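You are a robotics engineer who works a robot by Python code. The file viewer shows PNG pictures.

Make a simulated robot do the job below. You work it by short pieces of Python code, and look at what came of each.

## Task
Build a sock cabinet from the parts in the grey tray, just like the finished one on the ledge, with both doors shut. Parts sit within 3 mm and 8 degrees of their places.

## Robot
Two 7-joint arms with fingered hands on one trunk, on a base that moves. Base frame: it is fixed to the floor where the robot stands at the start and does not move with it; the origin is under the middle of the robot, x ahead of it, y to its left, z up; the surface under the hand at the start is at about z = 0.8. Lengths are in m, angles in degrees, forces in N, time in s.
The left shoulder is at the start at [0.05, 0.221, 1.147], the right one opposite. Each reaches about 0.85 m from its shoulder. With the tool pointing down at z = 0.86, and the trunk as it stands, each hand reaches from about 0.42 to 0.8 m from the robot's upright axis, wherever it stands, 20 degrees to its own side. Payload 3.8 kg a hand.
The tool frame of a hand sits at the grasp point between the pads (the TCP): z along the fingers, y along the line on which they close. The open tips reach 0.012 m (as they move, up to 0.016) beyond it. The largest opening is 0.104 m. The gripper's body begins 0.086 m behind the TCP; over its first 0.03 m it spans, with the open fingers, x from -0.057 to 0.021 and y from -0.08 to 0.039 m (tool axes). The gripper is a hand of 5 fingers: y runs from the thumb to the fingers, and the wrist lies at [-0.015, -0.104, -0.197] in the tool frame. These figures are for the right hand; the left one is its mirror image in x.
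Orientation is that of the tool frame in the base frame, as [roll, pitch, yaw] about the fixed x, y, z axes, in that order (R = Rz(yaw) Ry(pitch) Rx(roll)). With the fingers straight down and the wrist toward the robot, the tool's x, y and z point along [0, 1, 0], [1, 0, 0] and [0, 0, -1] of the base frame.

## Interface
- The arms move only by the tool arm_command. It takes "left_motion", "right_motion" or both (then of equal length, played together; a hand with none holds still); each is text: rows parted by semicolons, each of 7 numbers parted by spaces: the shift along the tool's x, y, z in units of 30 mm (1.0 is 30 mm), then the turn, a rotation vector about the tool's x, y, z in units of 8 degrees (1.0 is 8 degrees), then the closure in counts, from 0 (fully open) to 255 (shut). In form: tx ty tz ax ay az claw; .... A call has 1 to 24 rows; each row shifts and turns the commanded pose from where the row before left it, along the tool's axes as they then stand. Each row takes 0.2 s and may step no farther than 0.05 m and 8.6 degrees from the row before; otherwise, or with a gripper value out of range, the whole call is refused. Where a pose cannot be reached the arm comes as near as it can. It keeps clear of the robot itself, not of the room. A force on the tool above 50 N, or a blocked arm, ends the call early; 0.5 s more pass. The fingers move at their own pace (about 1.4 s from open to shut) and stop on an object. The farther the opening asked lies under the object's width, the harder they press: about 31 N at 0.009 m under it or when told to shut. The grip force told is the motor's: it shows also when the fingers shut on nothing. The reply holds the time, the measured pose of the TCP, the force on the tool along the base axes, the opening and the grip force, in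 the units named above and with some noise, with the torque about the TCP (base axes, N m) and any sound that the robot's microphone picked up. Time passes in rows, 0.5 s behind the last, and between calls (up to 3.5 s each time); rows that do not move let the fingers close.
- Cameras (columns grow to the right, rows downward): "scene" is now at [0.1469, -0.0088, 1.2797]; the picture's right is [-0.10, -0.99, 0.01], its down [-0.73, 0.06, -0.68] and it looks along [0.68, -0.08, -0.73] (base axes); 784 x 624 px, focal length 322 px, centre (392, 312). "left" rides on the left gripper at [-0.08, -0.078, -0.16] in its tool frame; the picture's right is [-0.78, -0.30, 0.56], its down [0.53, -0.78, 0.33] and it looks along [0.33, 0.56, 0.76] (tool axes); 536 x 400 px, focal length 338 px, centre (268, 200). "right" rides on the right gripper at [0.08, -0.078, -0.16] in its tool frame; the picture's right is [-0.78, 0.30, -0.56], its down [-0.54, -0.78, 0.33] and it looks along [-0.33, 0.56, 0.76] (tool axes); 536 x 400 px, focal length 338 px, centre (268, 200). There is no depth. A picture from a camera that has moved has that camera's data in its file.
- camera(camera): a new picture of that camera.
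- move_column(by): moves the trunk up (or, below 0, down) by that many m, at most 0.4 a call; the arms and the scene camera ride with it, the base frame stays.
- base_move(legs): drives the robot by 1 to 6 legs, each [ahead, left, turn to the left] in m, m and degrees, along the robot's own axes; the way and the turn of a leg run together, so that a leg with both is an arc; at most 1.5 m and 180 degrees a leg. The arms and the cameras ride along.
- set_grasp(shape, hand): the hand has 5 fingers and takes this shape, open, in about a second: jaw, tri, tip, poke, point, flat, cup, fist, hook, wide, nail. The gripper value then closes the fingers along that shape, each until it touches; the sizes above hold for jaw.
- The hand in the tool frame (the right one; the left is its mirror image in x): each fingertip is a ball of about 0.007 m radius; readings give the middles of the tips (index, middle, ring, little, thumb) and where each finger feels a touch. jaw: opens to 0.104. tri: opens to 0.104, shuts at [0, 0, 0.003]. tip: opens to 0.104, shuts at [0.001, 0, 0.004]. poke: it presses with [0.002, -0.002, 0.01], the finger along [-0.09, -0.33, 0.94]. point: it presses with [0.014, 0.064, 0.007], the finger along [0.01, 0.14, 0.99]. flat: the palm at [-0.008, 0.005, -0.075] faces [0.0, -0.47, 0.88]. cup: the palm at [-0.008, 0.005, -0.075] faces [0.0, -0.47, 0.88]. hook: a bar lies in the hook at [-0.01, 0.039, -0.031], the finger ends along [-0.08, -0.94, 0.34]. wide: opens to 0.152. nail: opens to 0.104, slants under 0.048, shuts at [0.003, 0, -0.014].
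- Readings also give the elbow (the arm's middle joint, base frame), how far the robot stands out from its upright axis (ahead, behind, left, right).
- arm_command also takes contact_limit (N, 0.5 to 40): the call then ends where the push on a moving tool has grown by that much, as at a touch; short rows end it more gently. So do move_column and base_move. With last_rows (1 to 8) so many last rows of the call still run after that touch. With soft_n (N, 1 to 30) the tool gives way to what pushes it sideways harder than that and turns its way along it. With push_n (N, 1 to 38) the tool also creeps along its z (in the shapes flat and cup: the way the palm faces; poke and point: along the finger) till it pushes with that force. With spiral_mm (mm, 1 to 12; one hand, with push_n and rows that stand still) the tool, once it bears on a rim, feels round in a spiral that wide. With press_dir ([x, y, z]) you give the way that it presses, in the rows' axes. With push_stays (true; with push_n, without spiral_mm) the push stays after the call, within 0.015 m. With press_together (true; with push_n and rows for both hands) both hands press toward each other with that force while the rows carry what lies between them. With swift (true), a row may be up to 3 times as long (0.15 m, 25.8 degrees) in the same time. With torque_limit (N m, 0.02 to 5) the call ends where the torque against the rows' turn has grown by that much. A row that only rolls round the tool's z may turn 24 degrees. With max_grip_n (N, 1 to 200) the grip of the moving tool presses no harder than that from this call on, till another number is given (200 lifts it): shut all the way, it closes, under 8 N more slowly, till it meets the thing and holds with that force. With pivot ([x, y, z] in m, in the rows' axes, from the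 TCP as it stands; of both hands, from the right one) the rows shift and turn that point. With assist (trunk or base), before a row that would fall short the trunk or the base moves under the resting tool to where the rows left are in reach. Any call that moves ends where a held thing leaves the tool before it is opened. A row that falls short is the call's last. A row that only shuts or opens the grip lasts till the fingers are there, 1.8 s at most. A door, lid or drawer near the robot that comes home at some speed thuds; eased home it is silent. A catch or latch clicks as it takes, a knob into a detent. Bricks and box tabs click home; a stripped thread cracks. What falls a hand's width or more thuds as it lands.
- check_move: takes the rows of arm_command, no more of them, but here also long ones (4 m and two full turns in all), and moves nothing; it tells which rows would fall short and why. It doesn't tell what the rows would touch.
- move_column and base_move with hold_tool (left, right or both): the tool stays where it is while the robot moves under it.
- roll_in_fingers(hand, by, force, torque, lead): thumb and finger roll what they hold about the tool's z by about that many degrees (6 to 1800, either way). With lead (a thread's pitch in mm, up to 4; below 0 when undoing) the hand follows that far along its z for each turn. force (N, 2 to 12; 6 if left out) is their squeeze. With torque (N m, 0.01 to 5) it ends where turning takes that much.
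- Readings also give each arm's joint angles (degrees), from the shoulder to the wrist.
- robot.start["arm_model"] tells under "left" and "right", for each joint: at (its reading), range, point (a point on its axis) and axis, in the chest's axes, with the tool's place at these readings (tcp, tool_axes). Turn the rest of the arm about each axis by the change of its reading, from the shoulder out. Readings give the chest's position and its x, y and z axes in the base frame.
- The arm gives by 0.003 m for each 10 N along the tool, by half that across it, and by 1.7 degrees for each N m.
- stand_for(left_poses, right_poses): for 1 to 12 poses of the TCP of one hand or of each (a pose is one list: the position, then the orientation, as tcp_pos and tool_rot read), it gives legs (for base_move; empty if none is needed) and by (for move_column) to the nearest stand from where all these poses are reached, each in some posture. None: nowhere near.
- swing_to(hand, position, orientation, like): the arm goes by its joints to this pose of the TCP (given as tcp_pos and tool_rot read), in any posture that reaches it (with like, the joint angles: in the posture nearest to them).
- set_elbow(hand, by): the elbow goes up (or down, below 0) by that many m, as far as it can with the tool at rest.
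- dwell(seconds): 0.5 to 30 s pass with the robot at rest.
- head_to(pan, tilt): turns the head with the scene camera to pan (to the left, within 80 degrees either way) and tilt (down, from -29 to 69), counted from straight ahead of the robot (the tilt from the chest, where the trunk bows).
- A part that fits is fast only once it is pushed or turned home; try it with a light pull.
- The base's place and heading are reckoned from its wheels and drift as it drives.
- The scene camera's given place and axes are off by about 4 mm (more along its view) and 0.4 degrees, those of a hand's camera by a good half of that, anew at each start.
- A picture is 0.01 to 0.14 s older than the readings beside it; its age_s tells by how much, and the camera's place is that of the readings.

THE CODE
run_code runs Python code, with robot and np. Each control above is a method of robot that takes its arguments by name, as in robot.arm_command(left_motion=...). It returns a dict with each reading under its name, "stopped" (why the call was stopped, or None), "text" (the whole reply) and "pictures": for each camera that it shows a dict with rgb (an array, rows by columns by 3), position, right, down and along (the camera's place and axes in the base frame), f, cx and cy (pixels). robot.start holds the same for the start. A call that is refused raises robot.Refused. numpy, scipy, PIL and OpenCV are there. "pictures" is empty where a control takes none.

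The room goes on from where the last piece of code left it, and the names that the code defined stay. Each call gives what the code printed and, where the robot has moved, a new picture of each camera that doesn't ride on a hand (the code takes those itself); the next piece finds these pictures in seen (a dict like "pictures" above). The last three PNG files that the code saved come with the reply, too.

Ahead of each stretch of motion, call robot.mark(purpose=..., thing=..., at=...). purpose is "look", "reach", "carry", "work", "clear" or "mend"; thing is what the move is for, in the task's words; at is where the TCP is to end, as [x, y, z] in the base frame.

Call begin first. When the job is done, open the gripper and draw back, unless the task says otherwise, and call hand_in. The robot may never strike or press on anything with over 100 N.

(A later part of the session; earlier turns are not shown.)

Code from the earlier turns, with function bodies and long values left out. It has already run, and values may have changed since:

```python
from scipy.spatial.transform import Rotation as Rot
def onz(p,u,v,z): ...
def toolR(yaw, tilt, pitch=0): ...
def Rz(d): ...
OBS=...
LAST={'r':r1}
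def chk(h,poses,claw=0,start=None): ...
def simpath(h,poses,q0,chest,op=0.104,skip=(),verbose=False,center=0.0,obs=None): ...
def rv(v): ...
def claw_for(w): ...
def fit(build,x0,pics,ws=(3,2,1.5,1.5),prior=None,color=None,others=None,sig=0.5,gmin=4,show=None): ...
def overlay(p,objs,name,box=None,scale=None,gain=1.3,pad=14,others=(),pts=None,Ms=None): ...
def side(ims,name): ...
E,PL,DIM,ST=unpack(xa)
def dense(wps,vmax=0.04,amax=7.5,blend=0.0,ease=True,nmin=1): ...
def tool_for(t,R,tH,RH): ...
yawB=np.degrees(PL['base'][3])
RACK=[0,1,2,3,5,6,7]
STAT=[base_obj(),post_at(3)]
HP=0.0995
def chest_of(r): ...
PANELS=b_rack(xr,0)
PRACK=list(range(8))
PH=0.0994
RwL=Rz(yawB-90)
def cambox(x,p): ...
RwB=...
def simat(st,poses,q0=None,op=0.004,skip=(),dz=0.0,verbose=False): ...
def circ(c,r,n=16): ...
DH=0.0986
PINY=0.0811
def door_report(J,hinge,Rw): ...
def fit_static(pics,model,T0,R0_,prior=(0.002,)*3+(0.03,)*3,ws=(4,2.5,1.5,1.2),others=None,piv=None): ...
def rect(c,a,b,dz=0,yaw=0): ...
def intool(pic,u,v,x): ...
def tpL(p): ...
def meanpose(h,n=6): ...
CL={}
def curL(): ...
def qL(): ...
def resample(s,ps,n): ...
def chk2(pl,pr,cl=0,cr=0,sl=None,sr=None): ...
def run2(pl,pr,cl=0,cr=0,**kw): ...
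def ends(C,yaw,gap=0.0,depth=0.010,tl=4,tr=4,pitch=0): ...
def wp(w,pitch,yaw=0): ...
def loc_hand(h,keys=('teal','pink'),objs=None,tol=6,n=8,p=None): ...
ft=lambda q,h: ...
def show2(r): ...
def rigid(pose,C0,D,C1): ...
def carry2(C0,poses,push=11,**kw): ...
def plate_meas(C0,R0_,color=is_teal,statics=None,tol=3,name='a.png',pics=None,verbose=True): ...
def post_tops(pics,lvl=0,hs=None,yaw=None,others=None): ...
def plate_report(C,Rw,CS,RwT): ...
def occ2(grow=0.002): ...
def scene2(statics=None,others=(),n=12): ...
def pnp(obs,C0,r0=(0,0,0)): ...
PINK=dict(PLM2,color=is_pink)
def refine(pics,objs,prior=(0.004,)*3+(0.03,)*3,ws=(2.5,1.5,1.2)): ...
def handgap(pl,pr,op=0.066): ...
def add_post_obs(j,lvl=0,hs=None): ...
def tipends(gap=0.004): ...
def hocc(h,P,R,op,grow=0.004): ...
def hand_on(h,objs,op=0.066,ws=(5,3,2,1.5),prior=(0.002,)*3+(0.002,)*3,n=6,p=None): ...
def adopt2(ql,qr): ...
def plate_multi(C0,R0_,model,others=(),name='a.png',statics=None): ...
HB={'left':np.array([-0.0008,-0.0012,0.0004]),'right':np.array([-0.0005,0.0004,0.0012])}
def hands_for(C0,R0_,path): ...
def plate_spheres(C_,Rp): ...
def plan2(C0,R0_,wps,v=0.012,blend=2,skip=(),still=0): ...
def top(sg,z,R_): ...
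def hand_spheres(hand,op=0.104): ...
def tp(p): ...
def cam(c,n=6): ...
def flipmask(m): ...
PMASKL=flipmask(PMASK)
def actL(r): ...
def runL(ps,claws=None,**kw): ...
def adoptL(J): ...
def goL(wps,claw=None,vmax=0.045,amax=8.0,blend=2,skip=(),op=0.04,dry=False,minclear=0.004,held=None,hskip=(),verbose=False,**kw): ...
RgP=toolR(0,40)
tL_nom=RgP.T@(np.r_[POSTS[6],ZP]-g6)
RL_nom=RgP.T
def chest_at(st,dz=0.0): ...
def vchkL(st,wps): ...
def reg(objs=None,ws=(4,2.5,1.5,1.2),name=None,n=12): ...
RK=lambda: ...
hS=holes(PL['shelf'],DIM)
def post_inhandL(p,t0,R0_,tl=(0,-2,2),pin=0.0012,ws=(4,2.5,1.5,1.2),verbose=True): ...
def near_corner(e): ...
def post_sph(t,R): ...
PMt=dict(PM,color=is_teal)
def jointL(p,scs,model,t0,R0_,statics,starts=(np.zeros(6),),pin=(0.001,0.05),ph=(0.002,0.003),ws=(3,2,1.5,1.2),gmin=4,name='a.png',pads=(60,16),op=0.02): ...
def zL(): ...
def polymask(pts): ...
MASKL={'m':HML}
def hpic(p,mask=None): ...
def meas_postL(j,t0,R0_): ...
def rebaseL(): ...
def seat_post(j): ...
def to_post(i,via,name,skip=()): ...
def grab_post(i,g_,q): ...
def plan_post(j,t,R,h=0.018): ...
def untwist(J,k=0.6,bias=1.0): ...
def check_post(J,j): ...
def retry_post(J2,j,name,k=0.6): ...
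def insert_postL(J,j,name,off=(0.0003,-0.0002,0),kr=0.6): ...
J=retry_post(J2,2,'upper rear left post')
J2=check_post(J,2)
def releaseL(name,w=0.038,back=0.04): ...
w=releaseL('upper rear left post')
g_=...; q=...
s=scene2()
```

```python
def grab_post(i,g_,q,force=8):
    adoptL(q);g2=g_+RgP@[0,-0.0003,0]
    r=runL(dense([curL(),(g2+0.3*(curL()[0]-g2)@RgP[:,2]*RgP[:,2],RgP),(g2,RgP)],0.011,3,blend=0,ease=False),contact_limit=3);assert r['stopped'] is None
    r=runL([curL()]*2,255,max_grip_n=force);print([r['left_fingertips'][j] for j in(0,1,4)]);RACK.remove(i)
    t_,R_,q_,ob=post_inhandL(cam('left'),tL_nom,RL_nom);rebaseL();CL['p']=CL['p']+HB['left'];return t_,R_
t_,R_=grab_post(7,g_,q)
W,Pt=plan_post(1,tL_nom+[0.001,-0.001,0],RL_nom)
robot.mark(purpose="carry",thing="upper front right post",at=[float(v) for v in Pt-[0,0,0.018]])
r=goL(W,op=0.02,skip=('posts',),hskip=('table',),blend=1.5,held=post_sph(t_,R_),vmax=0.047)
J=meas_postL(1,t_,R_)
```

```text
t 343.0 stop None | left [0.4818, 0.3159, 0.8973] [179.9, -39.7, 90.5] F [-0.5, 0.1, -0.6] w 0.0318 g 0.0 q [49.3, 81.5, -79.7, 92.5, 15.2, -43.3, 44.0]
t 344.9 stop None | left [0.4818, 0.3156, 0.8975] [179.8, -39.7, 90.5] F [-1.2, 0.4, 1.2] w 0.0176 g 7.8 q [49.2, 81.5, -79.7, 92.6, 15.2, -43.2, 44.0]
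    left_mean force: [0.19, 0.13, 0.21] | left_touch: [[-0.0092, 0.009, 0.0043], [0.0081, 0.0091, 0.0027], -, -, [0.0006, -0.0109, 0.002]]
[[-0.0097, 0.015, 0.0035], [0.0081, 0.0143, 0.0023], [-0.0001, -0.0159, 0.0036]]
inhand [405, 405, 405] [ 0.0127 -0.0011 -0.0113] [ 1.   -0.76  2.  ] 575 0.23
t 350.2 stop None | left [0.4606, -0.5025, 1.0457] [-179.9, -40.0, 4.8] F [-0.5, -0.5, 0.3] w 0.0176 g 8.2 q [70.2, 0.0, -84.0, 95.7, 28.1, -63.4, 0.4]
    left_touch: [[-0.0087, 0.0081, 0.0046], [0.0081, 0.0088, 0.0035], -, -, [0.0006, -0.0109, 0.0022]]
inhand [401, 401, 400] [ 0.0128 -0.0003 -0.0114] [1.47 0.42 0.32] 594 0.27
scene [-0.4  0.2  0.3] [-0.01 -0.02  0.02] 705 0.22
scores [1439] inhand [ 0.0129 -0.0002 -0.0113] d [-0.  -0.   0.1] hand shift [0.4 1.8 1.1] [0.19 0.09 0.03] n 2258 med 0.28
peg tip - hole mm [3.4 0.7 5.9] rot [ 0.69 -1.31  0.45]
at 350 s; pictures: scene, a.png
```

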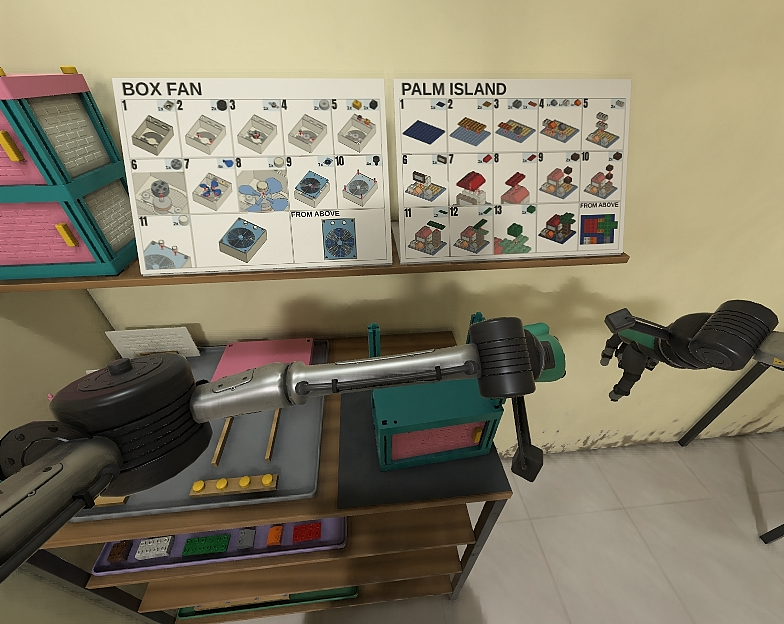

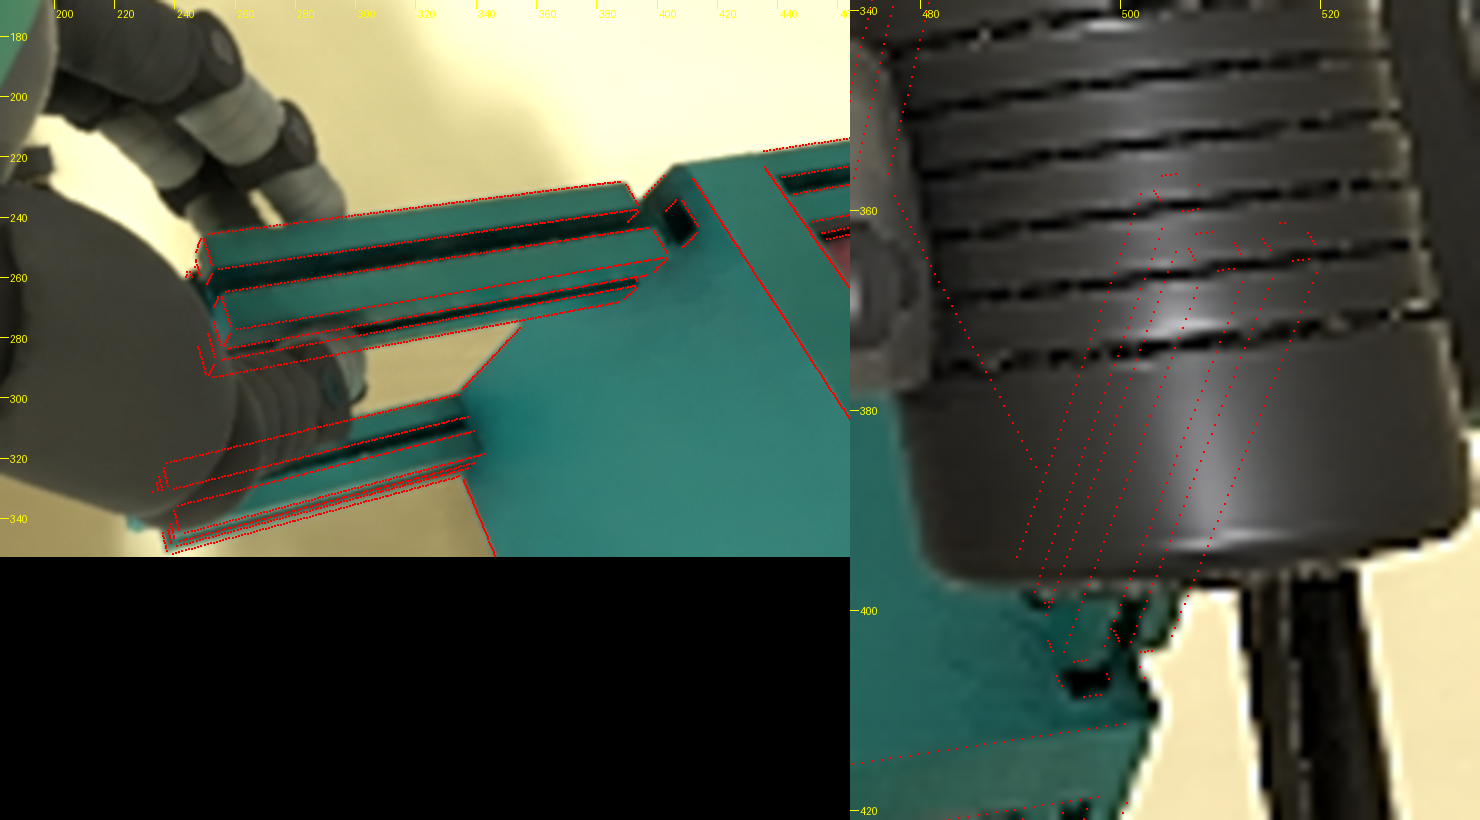

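```python
def align_postL(J,j,h=0.0125,kr=0.6):
    adoptL(J);Rw=rv(Rot.from_matrix(J['Rw']@Rz(yawB-90).T).as_rotvec()*(1-kr))@Rz(yawB-90)
    tipL=np.array([0,0,-0.1085]);Ph,Rt=tool_for(hS[j]+[0,0,-0.009]-Rw@tipL,Rw,J['t'],J['Rfit'])
    runL([(Ph+[0,0,h],Rt)],255);return meas_postL(j,J['t'],J['Rfit'])
J=align_postL(J,1)
left=insert_postL(J,1,'upper front right post');J2=check_post(J,1)
```

```text
t 350.8 stop None | left [0.4569, -0.5037, 1.0439] [179.6, -39.0, 4.4] F [1.2, 0.5, 0.0] w 0.0176 g 8.1 q [69.9, 0.3, -83.7, 95.8, 29.1, -62.8, 0.0]
    left_touch: [[-0.0086, 0.0093, 0.0044], [0.0076, 0.0096, 0.0037], -, -, [-0.0009, -0.0113, 0.0021]]
inhand [419, 418, 418] [ 0.0129 -0.0001 -0.0111] [1.42 0.48 0.19] 606 0.25
scene [-0.4  0.2  0.3] [-0.01 -0.03  0.03] 710 0.23
scores [1530] inhand [ 0.013  -0.0001 -0.011 ] d [ 0. -0. -0.] hand shift [0.3 1.3 1.8] [-0.02  0.11  0.11] n 2354 med 0.26
peg tip - hole mm [-1.1 -0.6  5.1] rot [ 0.13 -0.13  0.  ]
t 352.5 stop stopped in row 5 (left hand): the force on the tool changed by as much as was asked; the commanded pose now lies on the row's line, as far along as the tool got | left [0.4588, -0.5035, 1.032] [179.6, -39.0, 4.5] F [-0.6, -0.2, 0.5] w 0.0176 g 7.3 q [68.7, 0.5, -84.4, 95.0, 27.9, -61.5, 0.0]
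    left_touch: [[-0.0088, 0.0087, 0.005], [0.0082, 0.0088, 0.0023], -, -, [-0.0002, -0.0108, 0.001]]
above home mm 0.6
inhand [422, 422, 418] [ 0.0137 -0.0002 -0.0108] [ 0.5   0.66 -0.1 ] 611 0.26
scores [1000] inhand [ 0.0138 -0.0003 -0.011 ] d [-0.1  0.7 -0.4] hand shift [0.7 0.6 0.8] [ 0.27  0.03 -0.08] n 1600 med 0.32
peg tip - hole mm [ 1.8 -0.9 -8.2] rot [ 0.35 -0.06 -0.18]
at 352 s; pictures: scene, a.png
```

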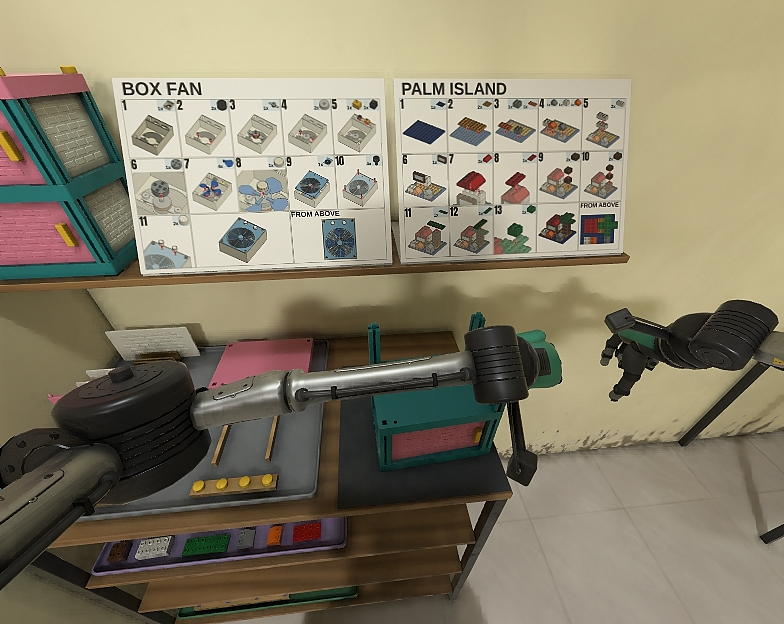

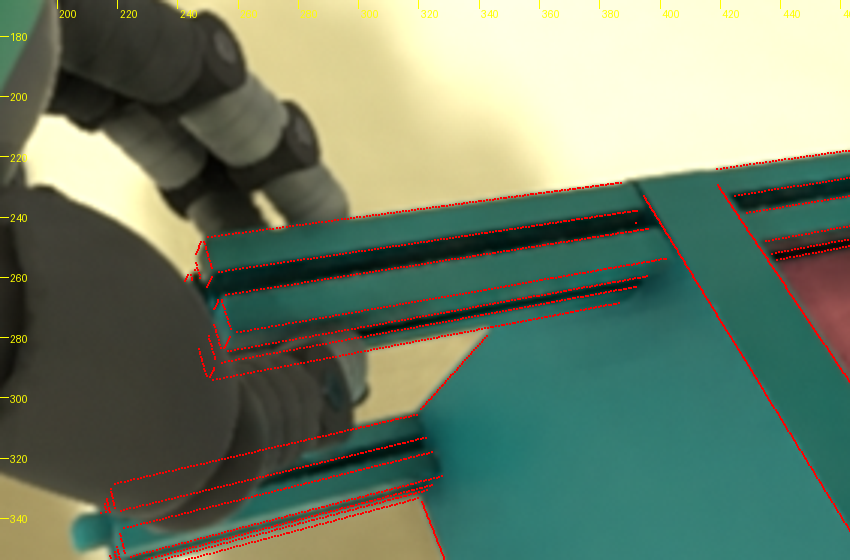

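```python
w=releaseL('upper front right post');seat_post(1)
g_,q=to_post(3,w+[(np.array([0.44,-0.3,1.08]),toolR(-75,40)),(np.array([0.45,0.03,1.04]),toolR(-30,40))],'fourth upper post',skip=('post1_1','peg1_1'))
assert np.linalg.norm((RgP.T@(q['tool'][0]-g_))[:2])<0.005
t_,R_=grab_post(3,g_,q)
W,Pt=plan_post(0,tL_nom+[0.001,-0.0005,0],RL_nom)
robot.mark(purpose="carry",thing="upper front left post",at=[float(v) for v in Pt-[0,0,0.018]])
OBS.pop('posts')
r=goL(W,op=0.02,hskip=('table',),blend=1.5,held=post_sph(t_,R_),vmax=0.047)
J=meas_postL(0,t_,R_)
```

```text
t 354.0 stop None | left [0.4586, -0.5035, 1.032] [179.6, -39.0, 4.4] F [-0.2, -0.2, -0.4] w 0.0379 g 0.1 q [68.7, 0.5, -84.5, 95.0, 27.9, -61.5, 0.0]
    left_mean force: [0.08, -0.03, 0.28]
t 359.2 stop None | left [0.4289, 0.2967, 0.9198] [179.8, -39.8, 90.6] F [0.7, 0.6, -0.8] w 0.0318 g 0.0 q [43.8, 92.0, -77.4, 107.3, 11.9, -46.8, 50.2]
left delta [-1.7 -3.4 -0.6] [-0.03 -0.01 -0.06] 565 0.28
pre [  0.2  -1.5 -29. ]
t 361.0 stop None | left [0.4305, 0.3158, 0.897] [179.7, -40.3, 90.6] F [0.3, 0.6, -0.9] w 0.0318 g 0.1 q [42.2, 89.4, -78.5, 101.6, 8.7, -43.4, 52.6]
t 362.7 stop None | left [0.4307, 0.3156, 0.8972] [179.6, -40.3, 90.7] F [0.0, 0.4, 1.2] w 0.015 g 7.4 q [42.2, 89.4, -78.5, 101.6, 8.6, -43.4, 52.6]
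    left_mean force: [-0.1, -0.08, 0.14] | left_touch: [[-0.0082, 0.008, 0.004], [0.0083, 0.0079, 0.0044], -, -, [0.0004, -0.0115, 0.0026]]
[[-0.0088, 0.0122, 0.0043], [0.0079, 0.0131, 0.0037], [-0.0002, -0.0174, 0.0036]]
inhand [494, 381, 380] [ 0.0131 -0.0018 -0.0112] [-0.46 -0.2  -0.15] 638 0.21
t 367.2 stop None | left [0.446, -0.303, 1.0498] [179.9, -39.7, 5.2] F [0.3, 0.4, -0.3] w 0.015 g 7.9 q [64.4, 40.0, -77.6, 128.9, 34.2, -59.0, -6.5]
    left_touch: [[-0.0088, 0.0077, 0.0045], [0.0096, 0.0078, 0.0039], -, -, [0.0001, -0.0122, 0.0028]]
inhand [400, 400, 400] [ 0.0127 -0.002  -0.0118] [-0.11 -0.37 -0.64] 618 0.29
scene [ 0.1  0.1 -0. ] [ 0.01 -0.02 -0.03] 1082 0.18
scores [2846] inhand [ 0.0125 -0.0022 -0.0122] d [-0.1  0.2  0. ] hand shift [1.2 1.1 0.3] [0.08 0.02 0.26] n 4430 med 0.24
peg tip - hole mm [2.4 2.9 9.7] rot [-0.74  0.26  0.1 ]
at 367 s; pictures: scene, b.png, a.png
```

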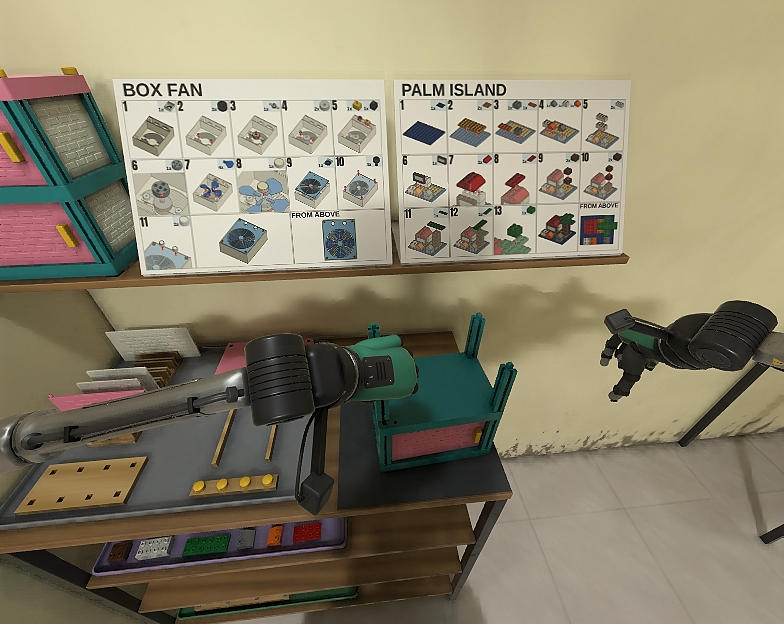

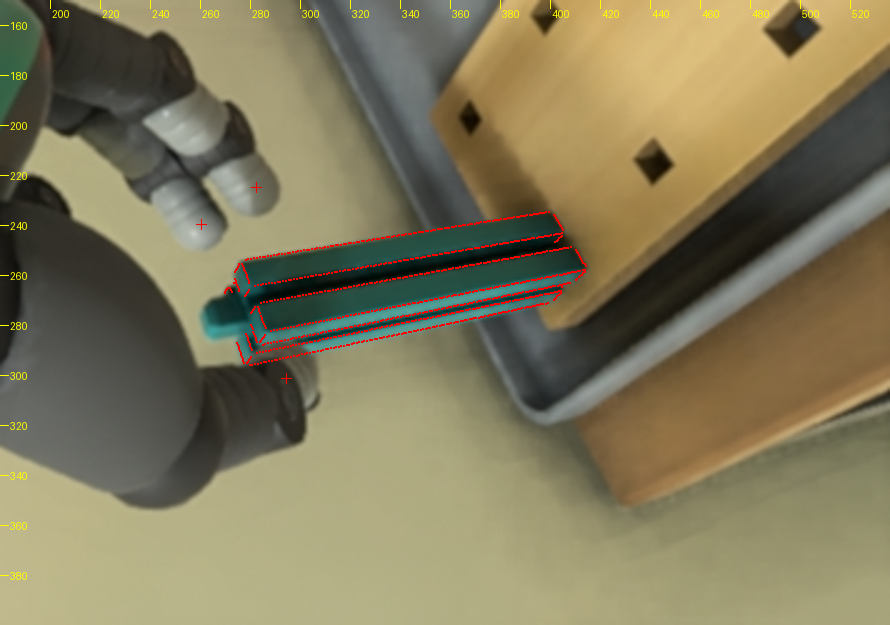

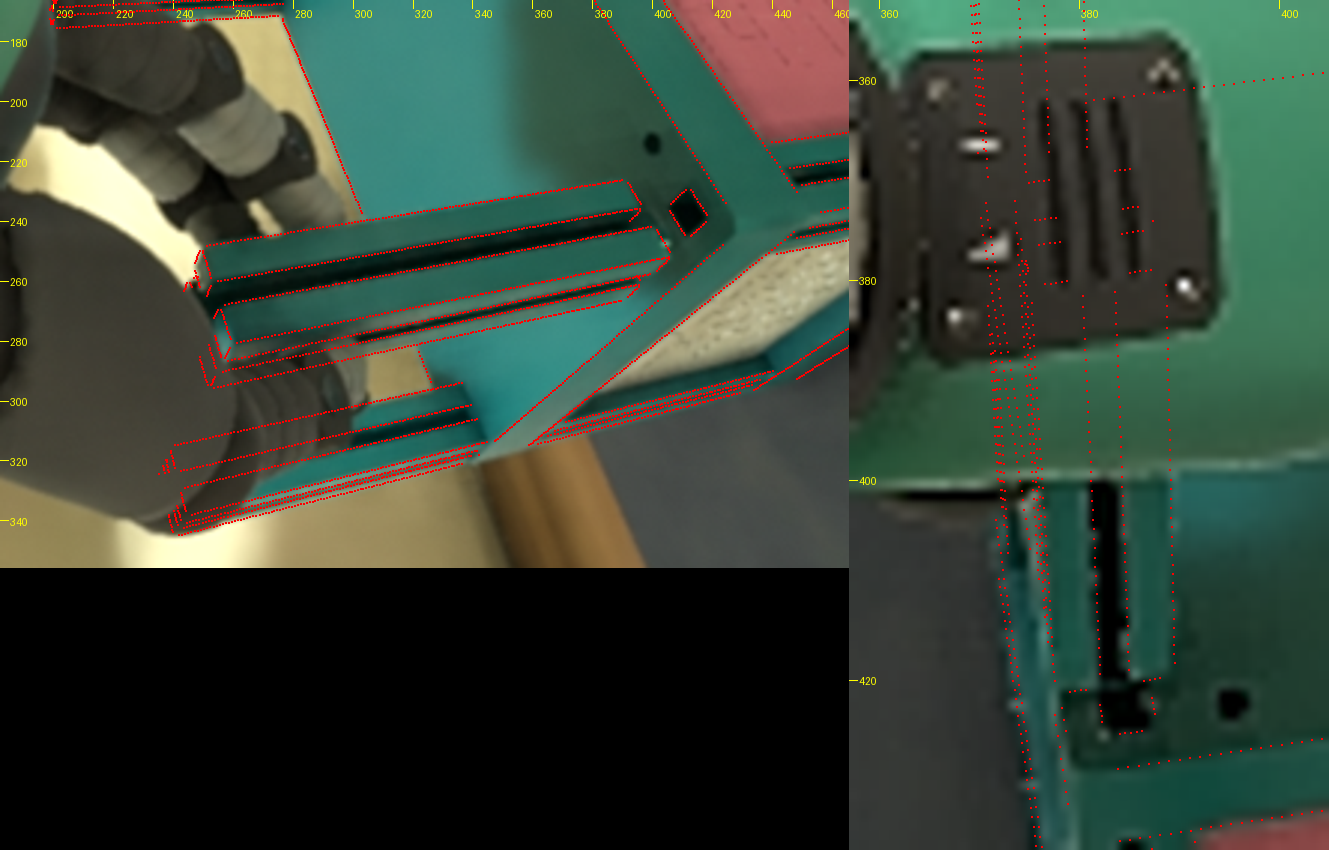

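```python
J=align_postL(J,0)
left=insert_postL(J,0,'upper front left post');J2=check_post(J,0)
```

```text
t 367.8 stop None | left [0.4441, -0.3073, 1.044] [-179.6, -39.8, 4.5] F [-0.5, 0.0, -0.1] w 0.015 g 8.2 q [63.9, 39.1, -78.4, 128.4, 33.2, -59.1, -6.6]
    left_touch: [[-0.0085, 0.0083, 0.0042], [0.0089, 0.0072, 0.0045], -, -, [0.0001, -0.0124, 0.0026]]
inhand [419, 419, 418] [ 0.0121 -0.0025 -0.0127] [ 0.24 -0.61 -0.77] 621 0.25
scene [0.  0.1 0. ] [-0.   -0.02 -0.01] 1107 0.17
scores [2846] inhand [ 0.0119 -0.0026 -0.0129] d [-0.1  0.2 -0. ] hand shift [ 0.6  1.1 -0.3] [-0.04 -0.04  0.17] n 4371 med 0.24
peg tip - hole mm [ 0.  -0.8  3.4] rot [-0.46 -0.22 -0.46]
t 369.6 stop stopped in row 5 (left hand): the force on the tool changed by as much as was asked; the commanded pose now lies on the row's line, as far along as the tool got | left [0.4445, -0.3064, 1.0318] [-179.1, -39.8, 4.5] F [-1.1, -0.2, 1.1] w 0.0146 g 8.0 q [62.6, 38.9, -79.2, 127.8, 30.9, -59.0, -6.2]
    left_touch: [[-0.0088, 0.0075, 0.0045], [0.0079, 0.0077, 0.004], -, -, [0.0001, -0.0117, 0.0033]]
above home mm -0.1
inhand [439, 439, 434] [ 0.0125 -0.0027 -0.013 ] [-1.07 -0.48 -2.25] 634 0.22
scores [1958] inhand [ 0.0124 -0.0028 -0.0132] d [-0.1  0.1  0. ] hand shift [ 0.2  0.8 -0.3] [-0.07 -0.02  0.15] n 3128 med 0.24
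peg tip - hole mm [-2.3  0.8 -8.2] rot [ 0.03  1.16 -1.5 ]
at 370 s; pictures: scene, a.png
```

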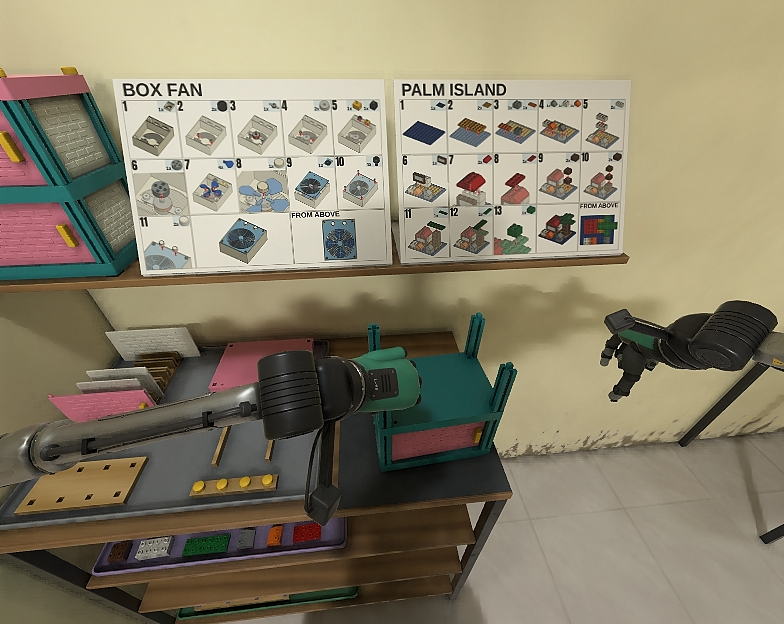

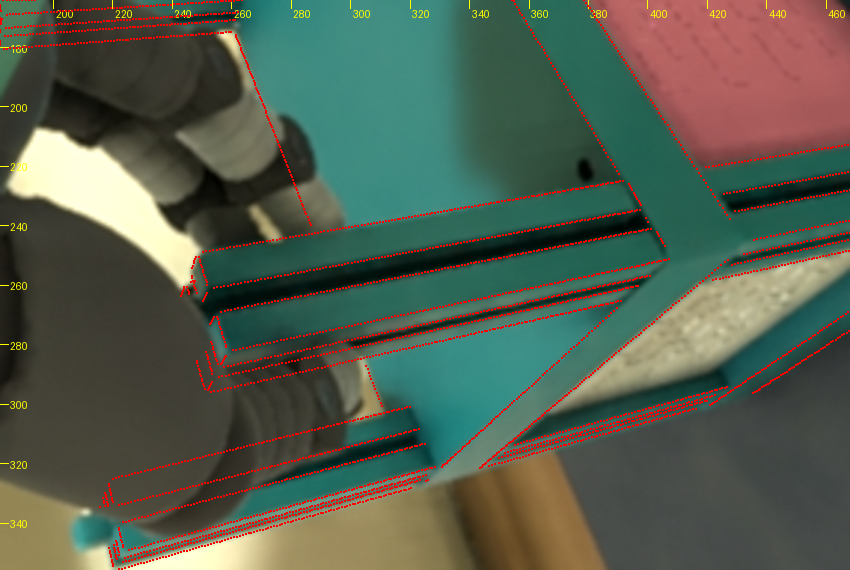

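```python
TLu=(hS[0]+hS[2])/2+[0,0,PH];TRu=(hS[1]+hS[3])/2+[0,0,PH];TBu=(hS[2]+hS[3])/2+[0,0,PH];TDu=hS[4]+RwB@[0,-PINY,0]+[0,0,DH]
def panel_graspL(i,pitch,dy=0.0,depth=0.0115,dx=0.0):
    Rg=toolR(0,0,pitch);return PANELS[i][1]+[dx,dy,-depth]-0.0035*Rg[:,2],Rg
ch=chest_of(LAST['r'])
for i,pt,T_,Rw_ in((3,5,TRu,RwL),(2,5,TLu,RwL),(7,28,TBu,RwB),(1,4,TDu,RwB)):
    g_,Rg_=panel_graspL(i,pt);t_=Rg_.T@(PANELS[i][1]-g_);Ph,Rt=tool_for(T_,Rw_,t_,Rg_.T)
    w1=[(np.array([0.48,0.0,1.04]),toolR(-20,10,pt/2)),(g_+[-0.04,-0.02,0.04],Rg_),(g_,Rg_),(g_+[0,0,0.03],Rg_)]
    o_=simpath('left',dense([curL()]+w1),qL(),ch,op=0.012,skip=('rack',));print(i,'pick',{k:v for k,v in o_[0].items() if v<0.03},o_[1:],chk('left',w1,start=curL())[:170])
    w2=[(np.array([0.5,-0.1,1.14]),Rz(-40 if i in(2,3) else 0)@Rg_),(Ph+[0,0,0.116 if i!=1 else 0.015],Rt),(Ph,Rt)]
    o_=simpath('left',dense([curL()]+w2,0.015),qL(),ch,op=0.006);print(i,'place',{k:v for k,v in o_[0].items() if v<0.02},o_[1:],chk('left',w2,start=curL())[:170])
```

```text
3 pick {} ('err', np.float64(0.0), 'margin', 10, array([ 59.,  54., -59.,  46.,  86., -39., -18.])) every row is in reach
3 place {} ('err', np.float64(0.0), 'margin', 14, array([ 74.,  -8., -70.,  53.,  85., -61., -35.])) every row is in reach
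2 pick {} ('err', np.float64(0.0), 'margin', 10, array([ 55.,  63., -61.,  60.,  86., -36., -11.])) every row is in reach
2 place {} ('err', np.float64(0.0), 'margin', 15, array([ 67.,  28., -65.,  88.,  91., -66., -36.])) every row is in reach
7 pick {} ('err', np.float64(0.1109), 'margin', 3, array([ 65.,  24., -22.,   5., 107., -29., -83.])) left hand would fall short: row 3, 4 (row 3: the arm is stretched; short by 0.054 m and 0.0 degrees; the last pose is in reach with the trunk moved by -0.2 m; with assist
7 place {'ledge': 0.019} ('err', np.float64(0.0), 'margin', 4, array([ 59.,  -0., -76.,  85.,  -8., -87.,  78.])) every row is in reach
1 pick {} ('err', np.float64(0.0), 'margin', 10, array([ 52.,  70., -63.,  69.,  85., -35.,  -6.])) every row is in reach
1 place {} ('err', np.float64(0.0), 'margin', 8, array([  65.,    0.,  -76.,   99.,   21., -105.,   83.])) every row is in reach
at 370 s; pictures: scene
```

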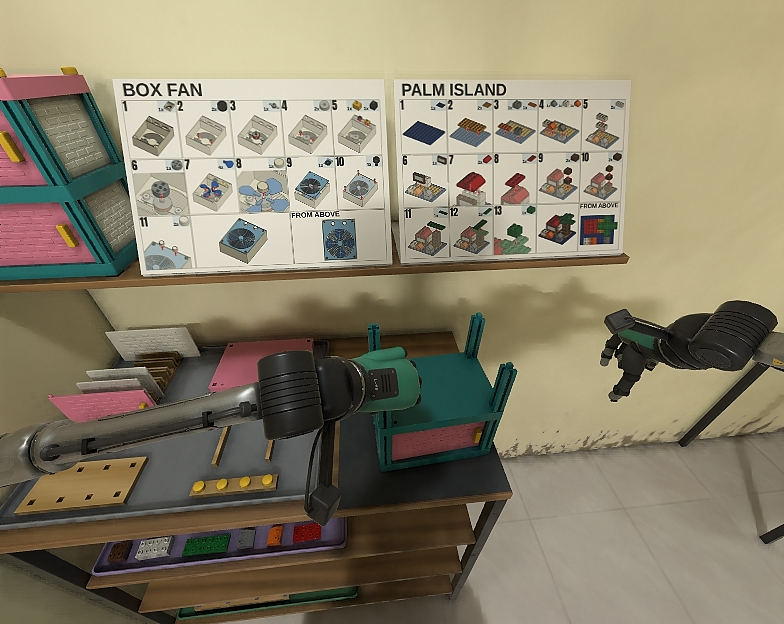

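```python
def rack_panels(): return [PANELS[k] for k in PRACK]
def to_pregraspL(i,pitch,via,name,h=0.024,w=0.012,dy=0.0,dx=0.0,skip=(),depth=0.0115):
    g,Rg=panel_graspL(i,pitch,dy,depth,dx);robot.mark(purpose="reach",thing=name+" in the grey tray",at=[float(v) for v in g])
    r=goL(via+[(g+[-0.012,-0.03,h+0.022],Rg),(g+[0,0,h+0.004],Rg,0.02)],claw=claw_for(w),op=0.012,skip=('rack',)+tuple(skip),blend=1.5)
    q=hand_on('left',rack_panels(),op=0.012,ws=(5,3,2,1.5));print('pre',((q['tool'][0]-g)*1000).round(1),[r['left_fingertips'][j] for j in(0,1,4)])
    overlay(q,rack_panels(),'a.png',box=(0,0,536,400),scale=2.2,gain=1,pts=ft(q,'left'));return g,Rg,q
w=releaseL('upper front left post');seat_post(0);MASKL['m']=PMASKL
g,Rg,q=to_pregraspL(3,5,w+[(np.array([0.44,-0.2,1.075]),toolR(-70,30)),(np.array([0.52,0.04,1.01]),toolR(-25,10,3))],'upper right side panel',dx=0.001,skip=('post0_1','peg0_1'))
s=scene2();overlay(s,STAT,'b.png',box=(355,300,540,480),scale=5,gain=1.5)
PT=post_tops([s],hs=hS,others=STAT)
```

```text
t 371.3 stop None | left [0.4446, -0.306, 1.0314] [-178.9, -39.9, 4.6] F [0.3, -0.2, -0.2] w 0.0381 g 0.0 q [62.6, 38.9, -79.2, 127.8, 30.9, -59.0, -6.2]
    left_mean force: [0.16, -0.06, 0.41]
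t 374.8 stop stopped in row 15 (left hand): the held thing left the tool; the commanded pose is now the measured one | left [0.5631, 0.1129, 0.9879] [175.9, -5.9, 75.1] F [0.1, 0.1, -0.7] w 0.0117 g 8.3 q [56.4, 75.2, -64.9, 96.7, 69.2, -41.4, 8.1]
left delta [-0.5  0.4  0.1] [-0.01 -0.01 -0.  ] 140 0.14
pre [ -83.6 -134.6   82.6] [[-0.0077, 0.0088, 0.0028], [0.0086, 0.0091, 0.0021], [-0.001, -0.0061, 0.0009]]
scene [-0.5  0.4  0.4] [ 0.01 -0.03 -0.06] 1570 0.2
0 [0.1 1.3] twist -0.3 49 0.52
1 [0.3 0. ] twist 0.2 213 0.11
2 [0.3 0.5] twist -0.4 191 0.3
3 [-0.1 -0.2] twist 0.9 166 0.17
at 375 s; pictures: scene, a.png, b.png
```

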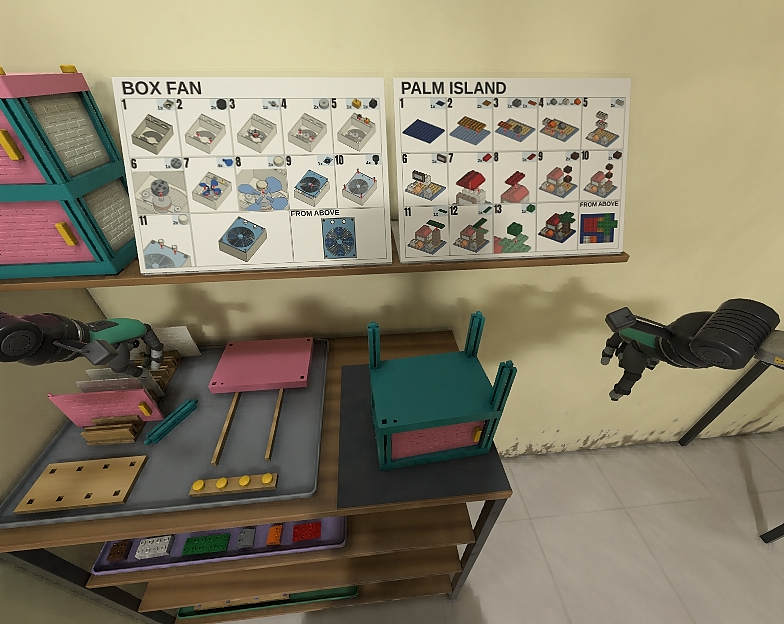

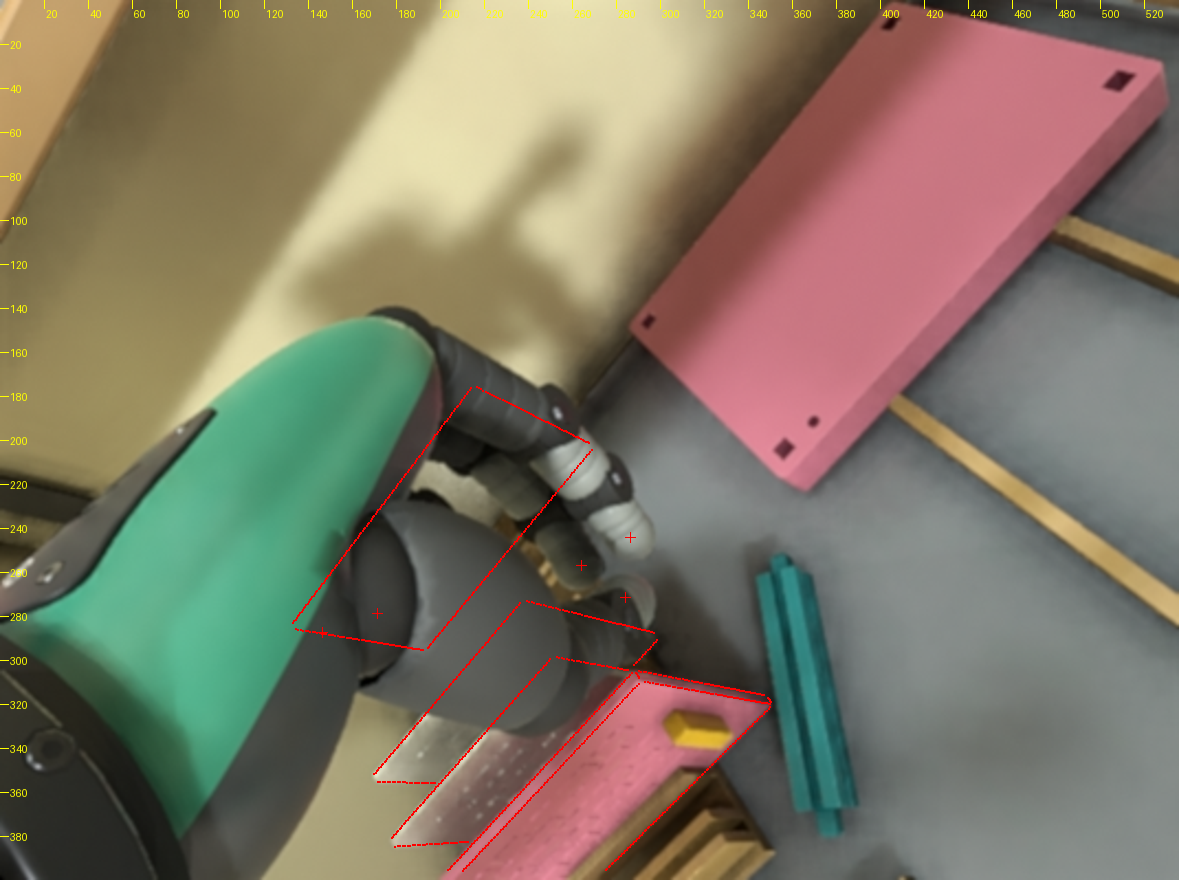

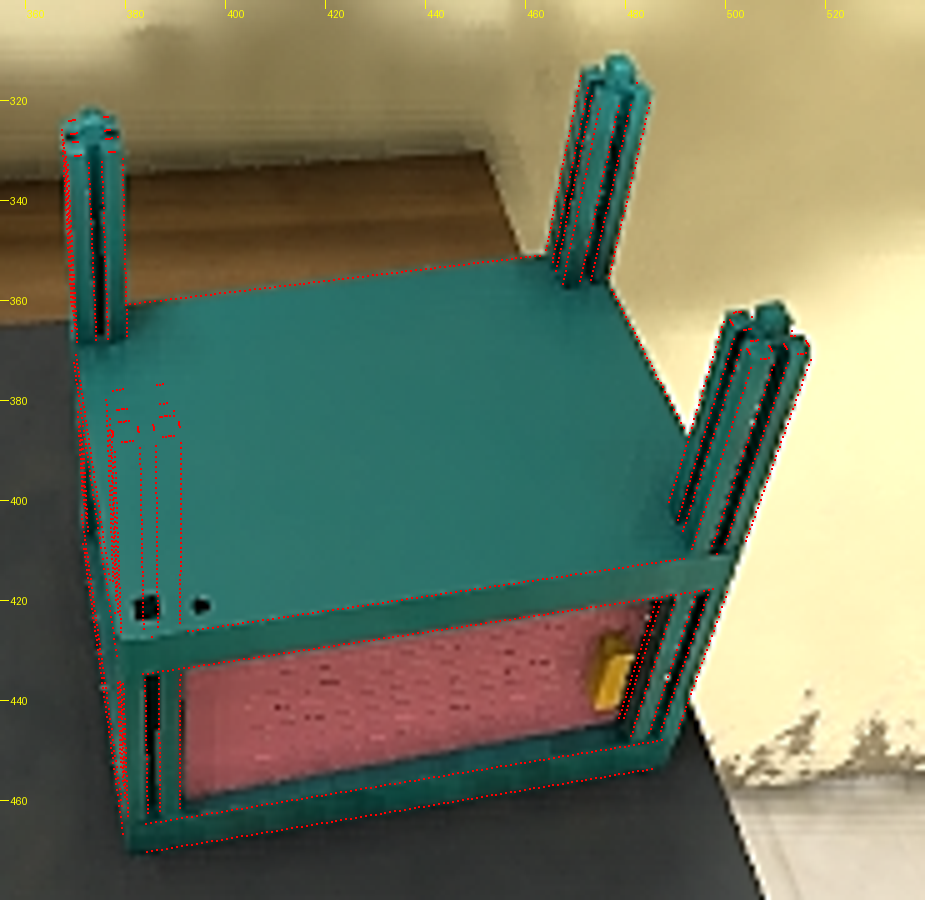

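```python
STAT.pop();OBS.pop('post0_1');OBS.pop('peg0_1')
print(LAST['r']['text'][-400:])
p=cam('left',8);s=scene2()
q=hand_on('left',[(PINK,PL['pink'][:3],rv([0,0,PL['pink'][3]])),PANELS[1]],op=0.012,p=p)
for z in (0.815,0.825):
    print(z,onz(q,354,257,z),onz(q,377,372,z),onz(s,195,404,z),onz(s,149,440,z))
A_=onz(q,354,257,0.816);B_=onz(q,377,372,0.816);ax=(B_-A_);ax[2]=0;print(np.linalg.norm(ax));ax/=np.linalg.norm(ax)
RF0=np.c_[[0,0,1.],np.cross(ax,[0,0,1.]),ax];print(np.linalg.det(RF0));TF0=(A_+B_)/2+ax*HP/2
qq=dict(q,mask=None)
b=lambda x,_:[(PMt,(TF0-ax*HP/2)+x[:3]+rv([0,0,x[3]])@ax*HP/2,rv([0,0,x[3]])@RF0)]
x,info=fit(b,np.zeros(4),[qq,s],ws=(6,4,2.5,1.5,1.2),prior=(0.004,0.004,0.002,0.05));_,TF,RF=b(x,0)[0]
print(TF,TF-RF[:,2]*HP,np.degrees(np.arctan2(RF[1,2],RF[0,2])),info['n'],info['med'])
side([overlay(qq,b(x,0),None,box=(290,230,430,400),scale=5.5),overlay(s,b(x,0),None,box=(110,370,220,460),scale=8,gain=1.5)],'a.png')
```

```text
eft (down, up): [-0.349, 0.107]
robot x, y, heading: [0.0324, -0.278, 1.0]
stands out: [0.587, 0.378, 0.561, 0.578]
chest position: [0.0098, -0.2795, 1.2782]
chest axes: [[0.9994, 0.0147, -0.0307], [-0.0147, 0.9999, 0.0009], [0.0307, -0.0005, 0.9995]]
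head pan, tilt: [-6.1, 36.0]
stops so far: 1
stopped in row 15 (left hand): the held thing left the tool; the commanded pose is now the measured one
scene [-0.5  0.4  0.4] [ 0.01 -0.03 -0.06] 1554 0.19
left delta [-0.4  0.2 -0.6] [ 0.   -0.02 -0.01] 619 0.12
0.815 [0.6243 0.1101 0.815 ] [0.5304 0.1645 0.815 ] [0.615 0.106 0.815] [0.5326 0.1652 0.815 ]
0.825 [0.6189 0.108  0.825 ] [0.5279 0.1606 0.825 ] [0.607  0.0995 0.825 ] [0.526  0.1578 0.825 ]
0.1081123593544388
1.0000000000000002
[0.5334 0.1625 0.8147] [0.6187 0.1113 0.8147] 149.02735384500485 690 0.19
at 375 s; pictures: a.png
```

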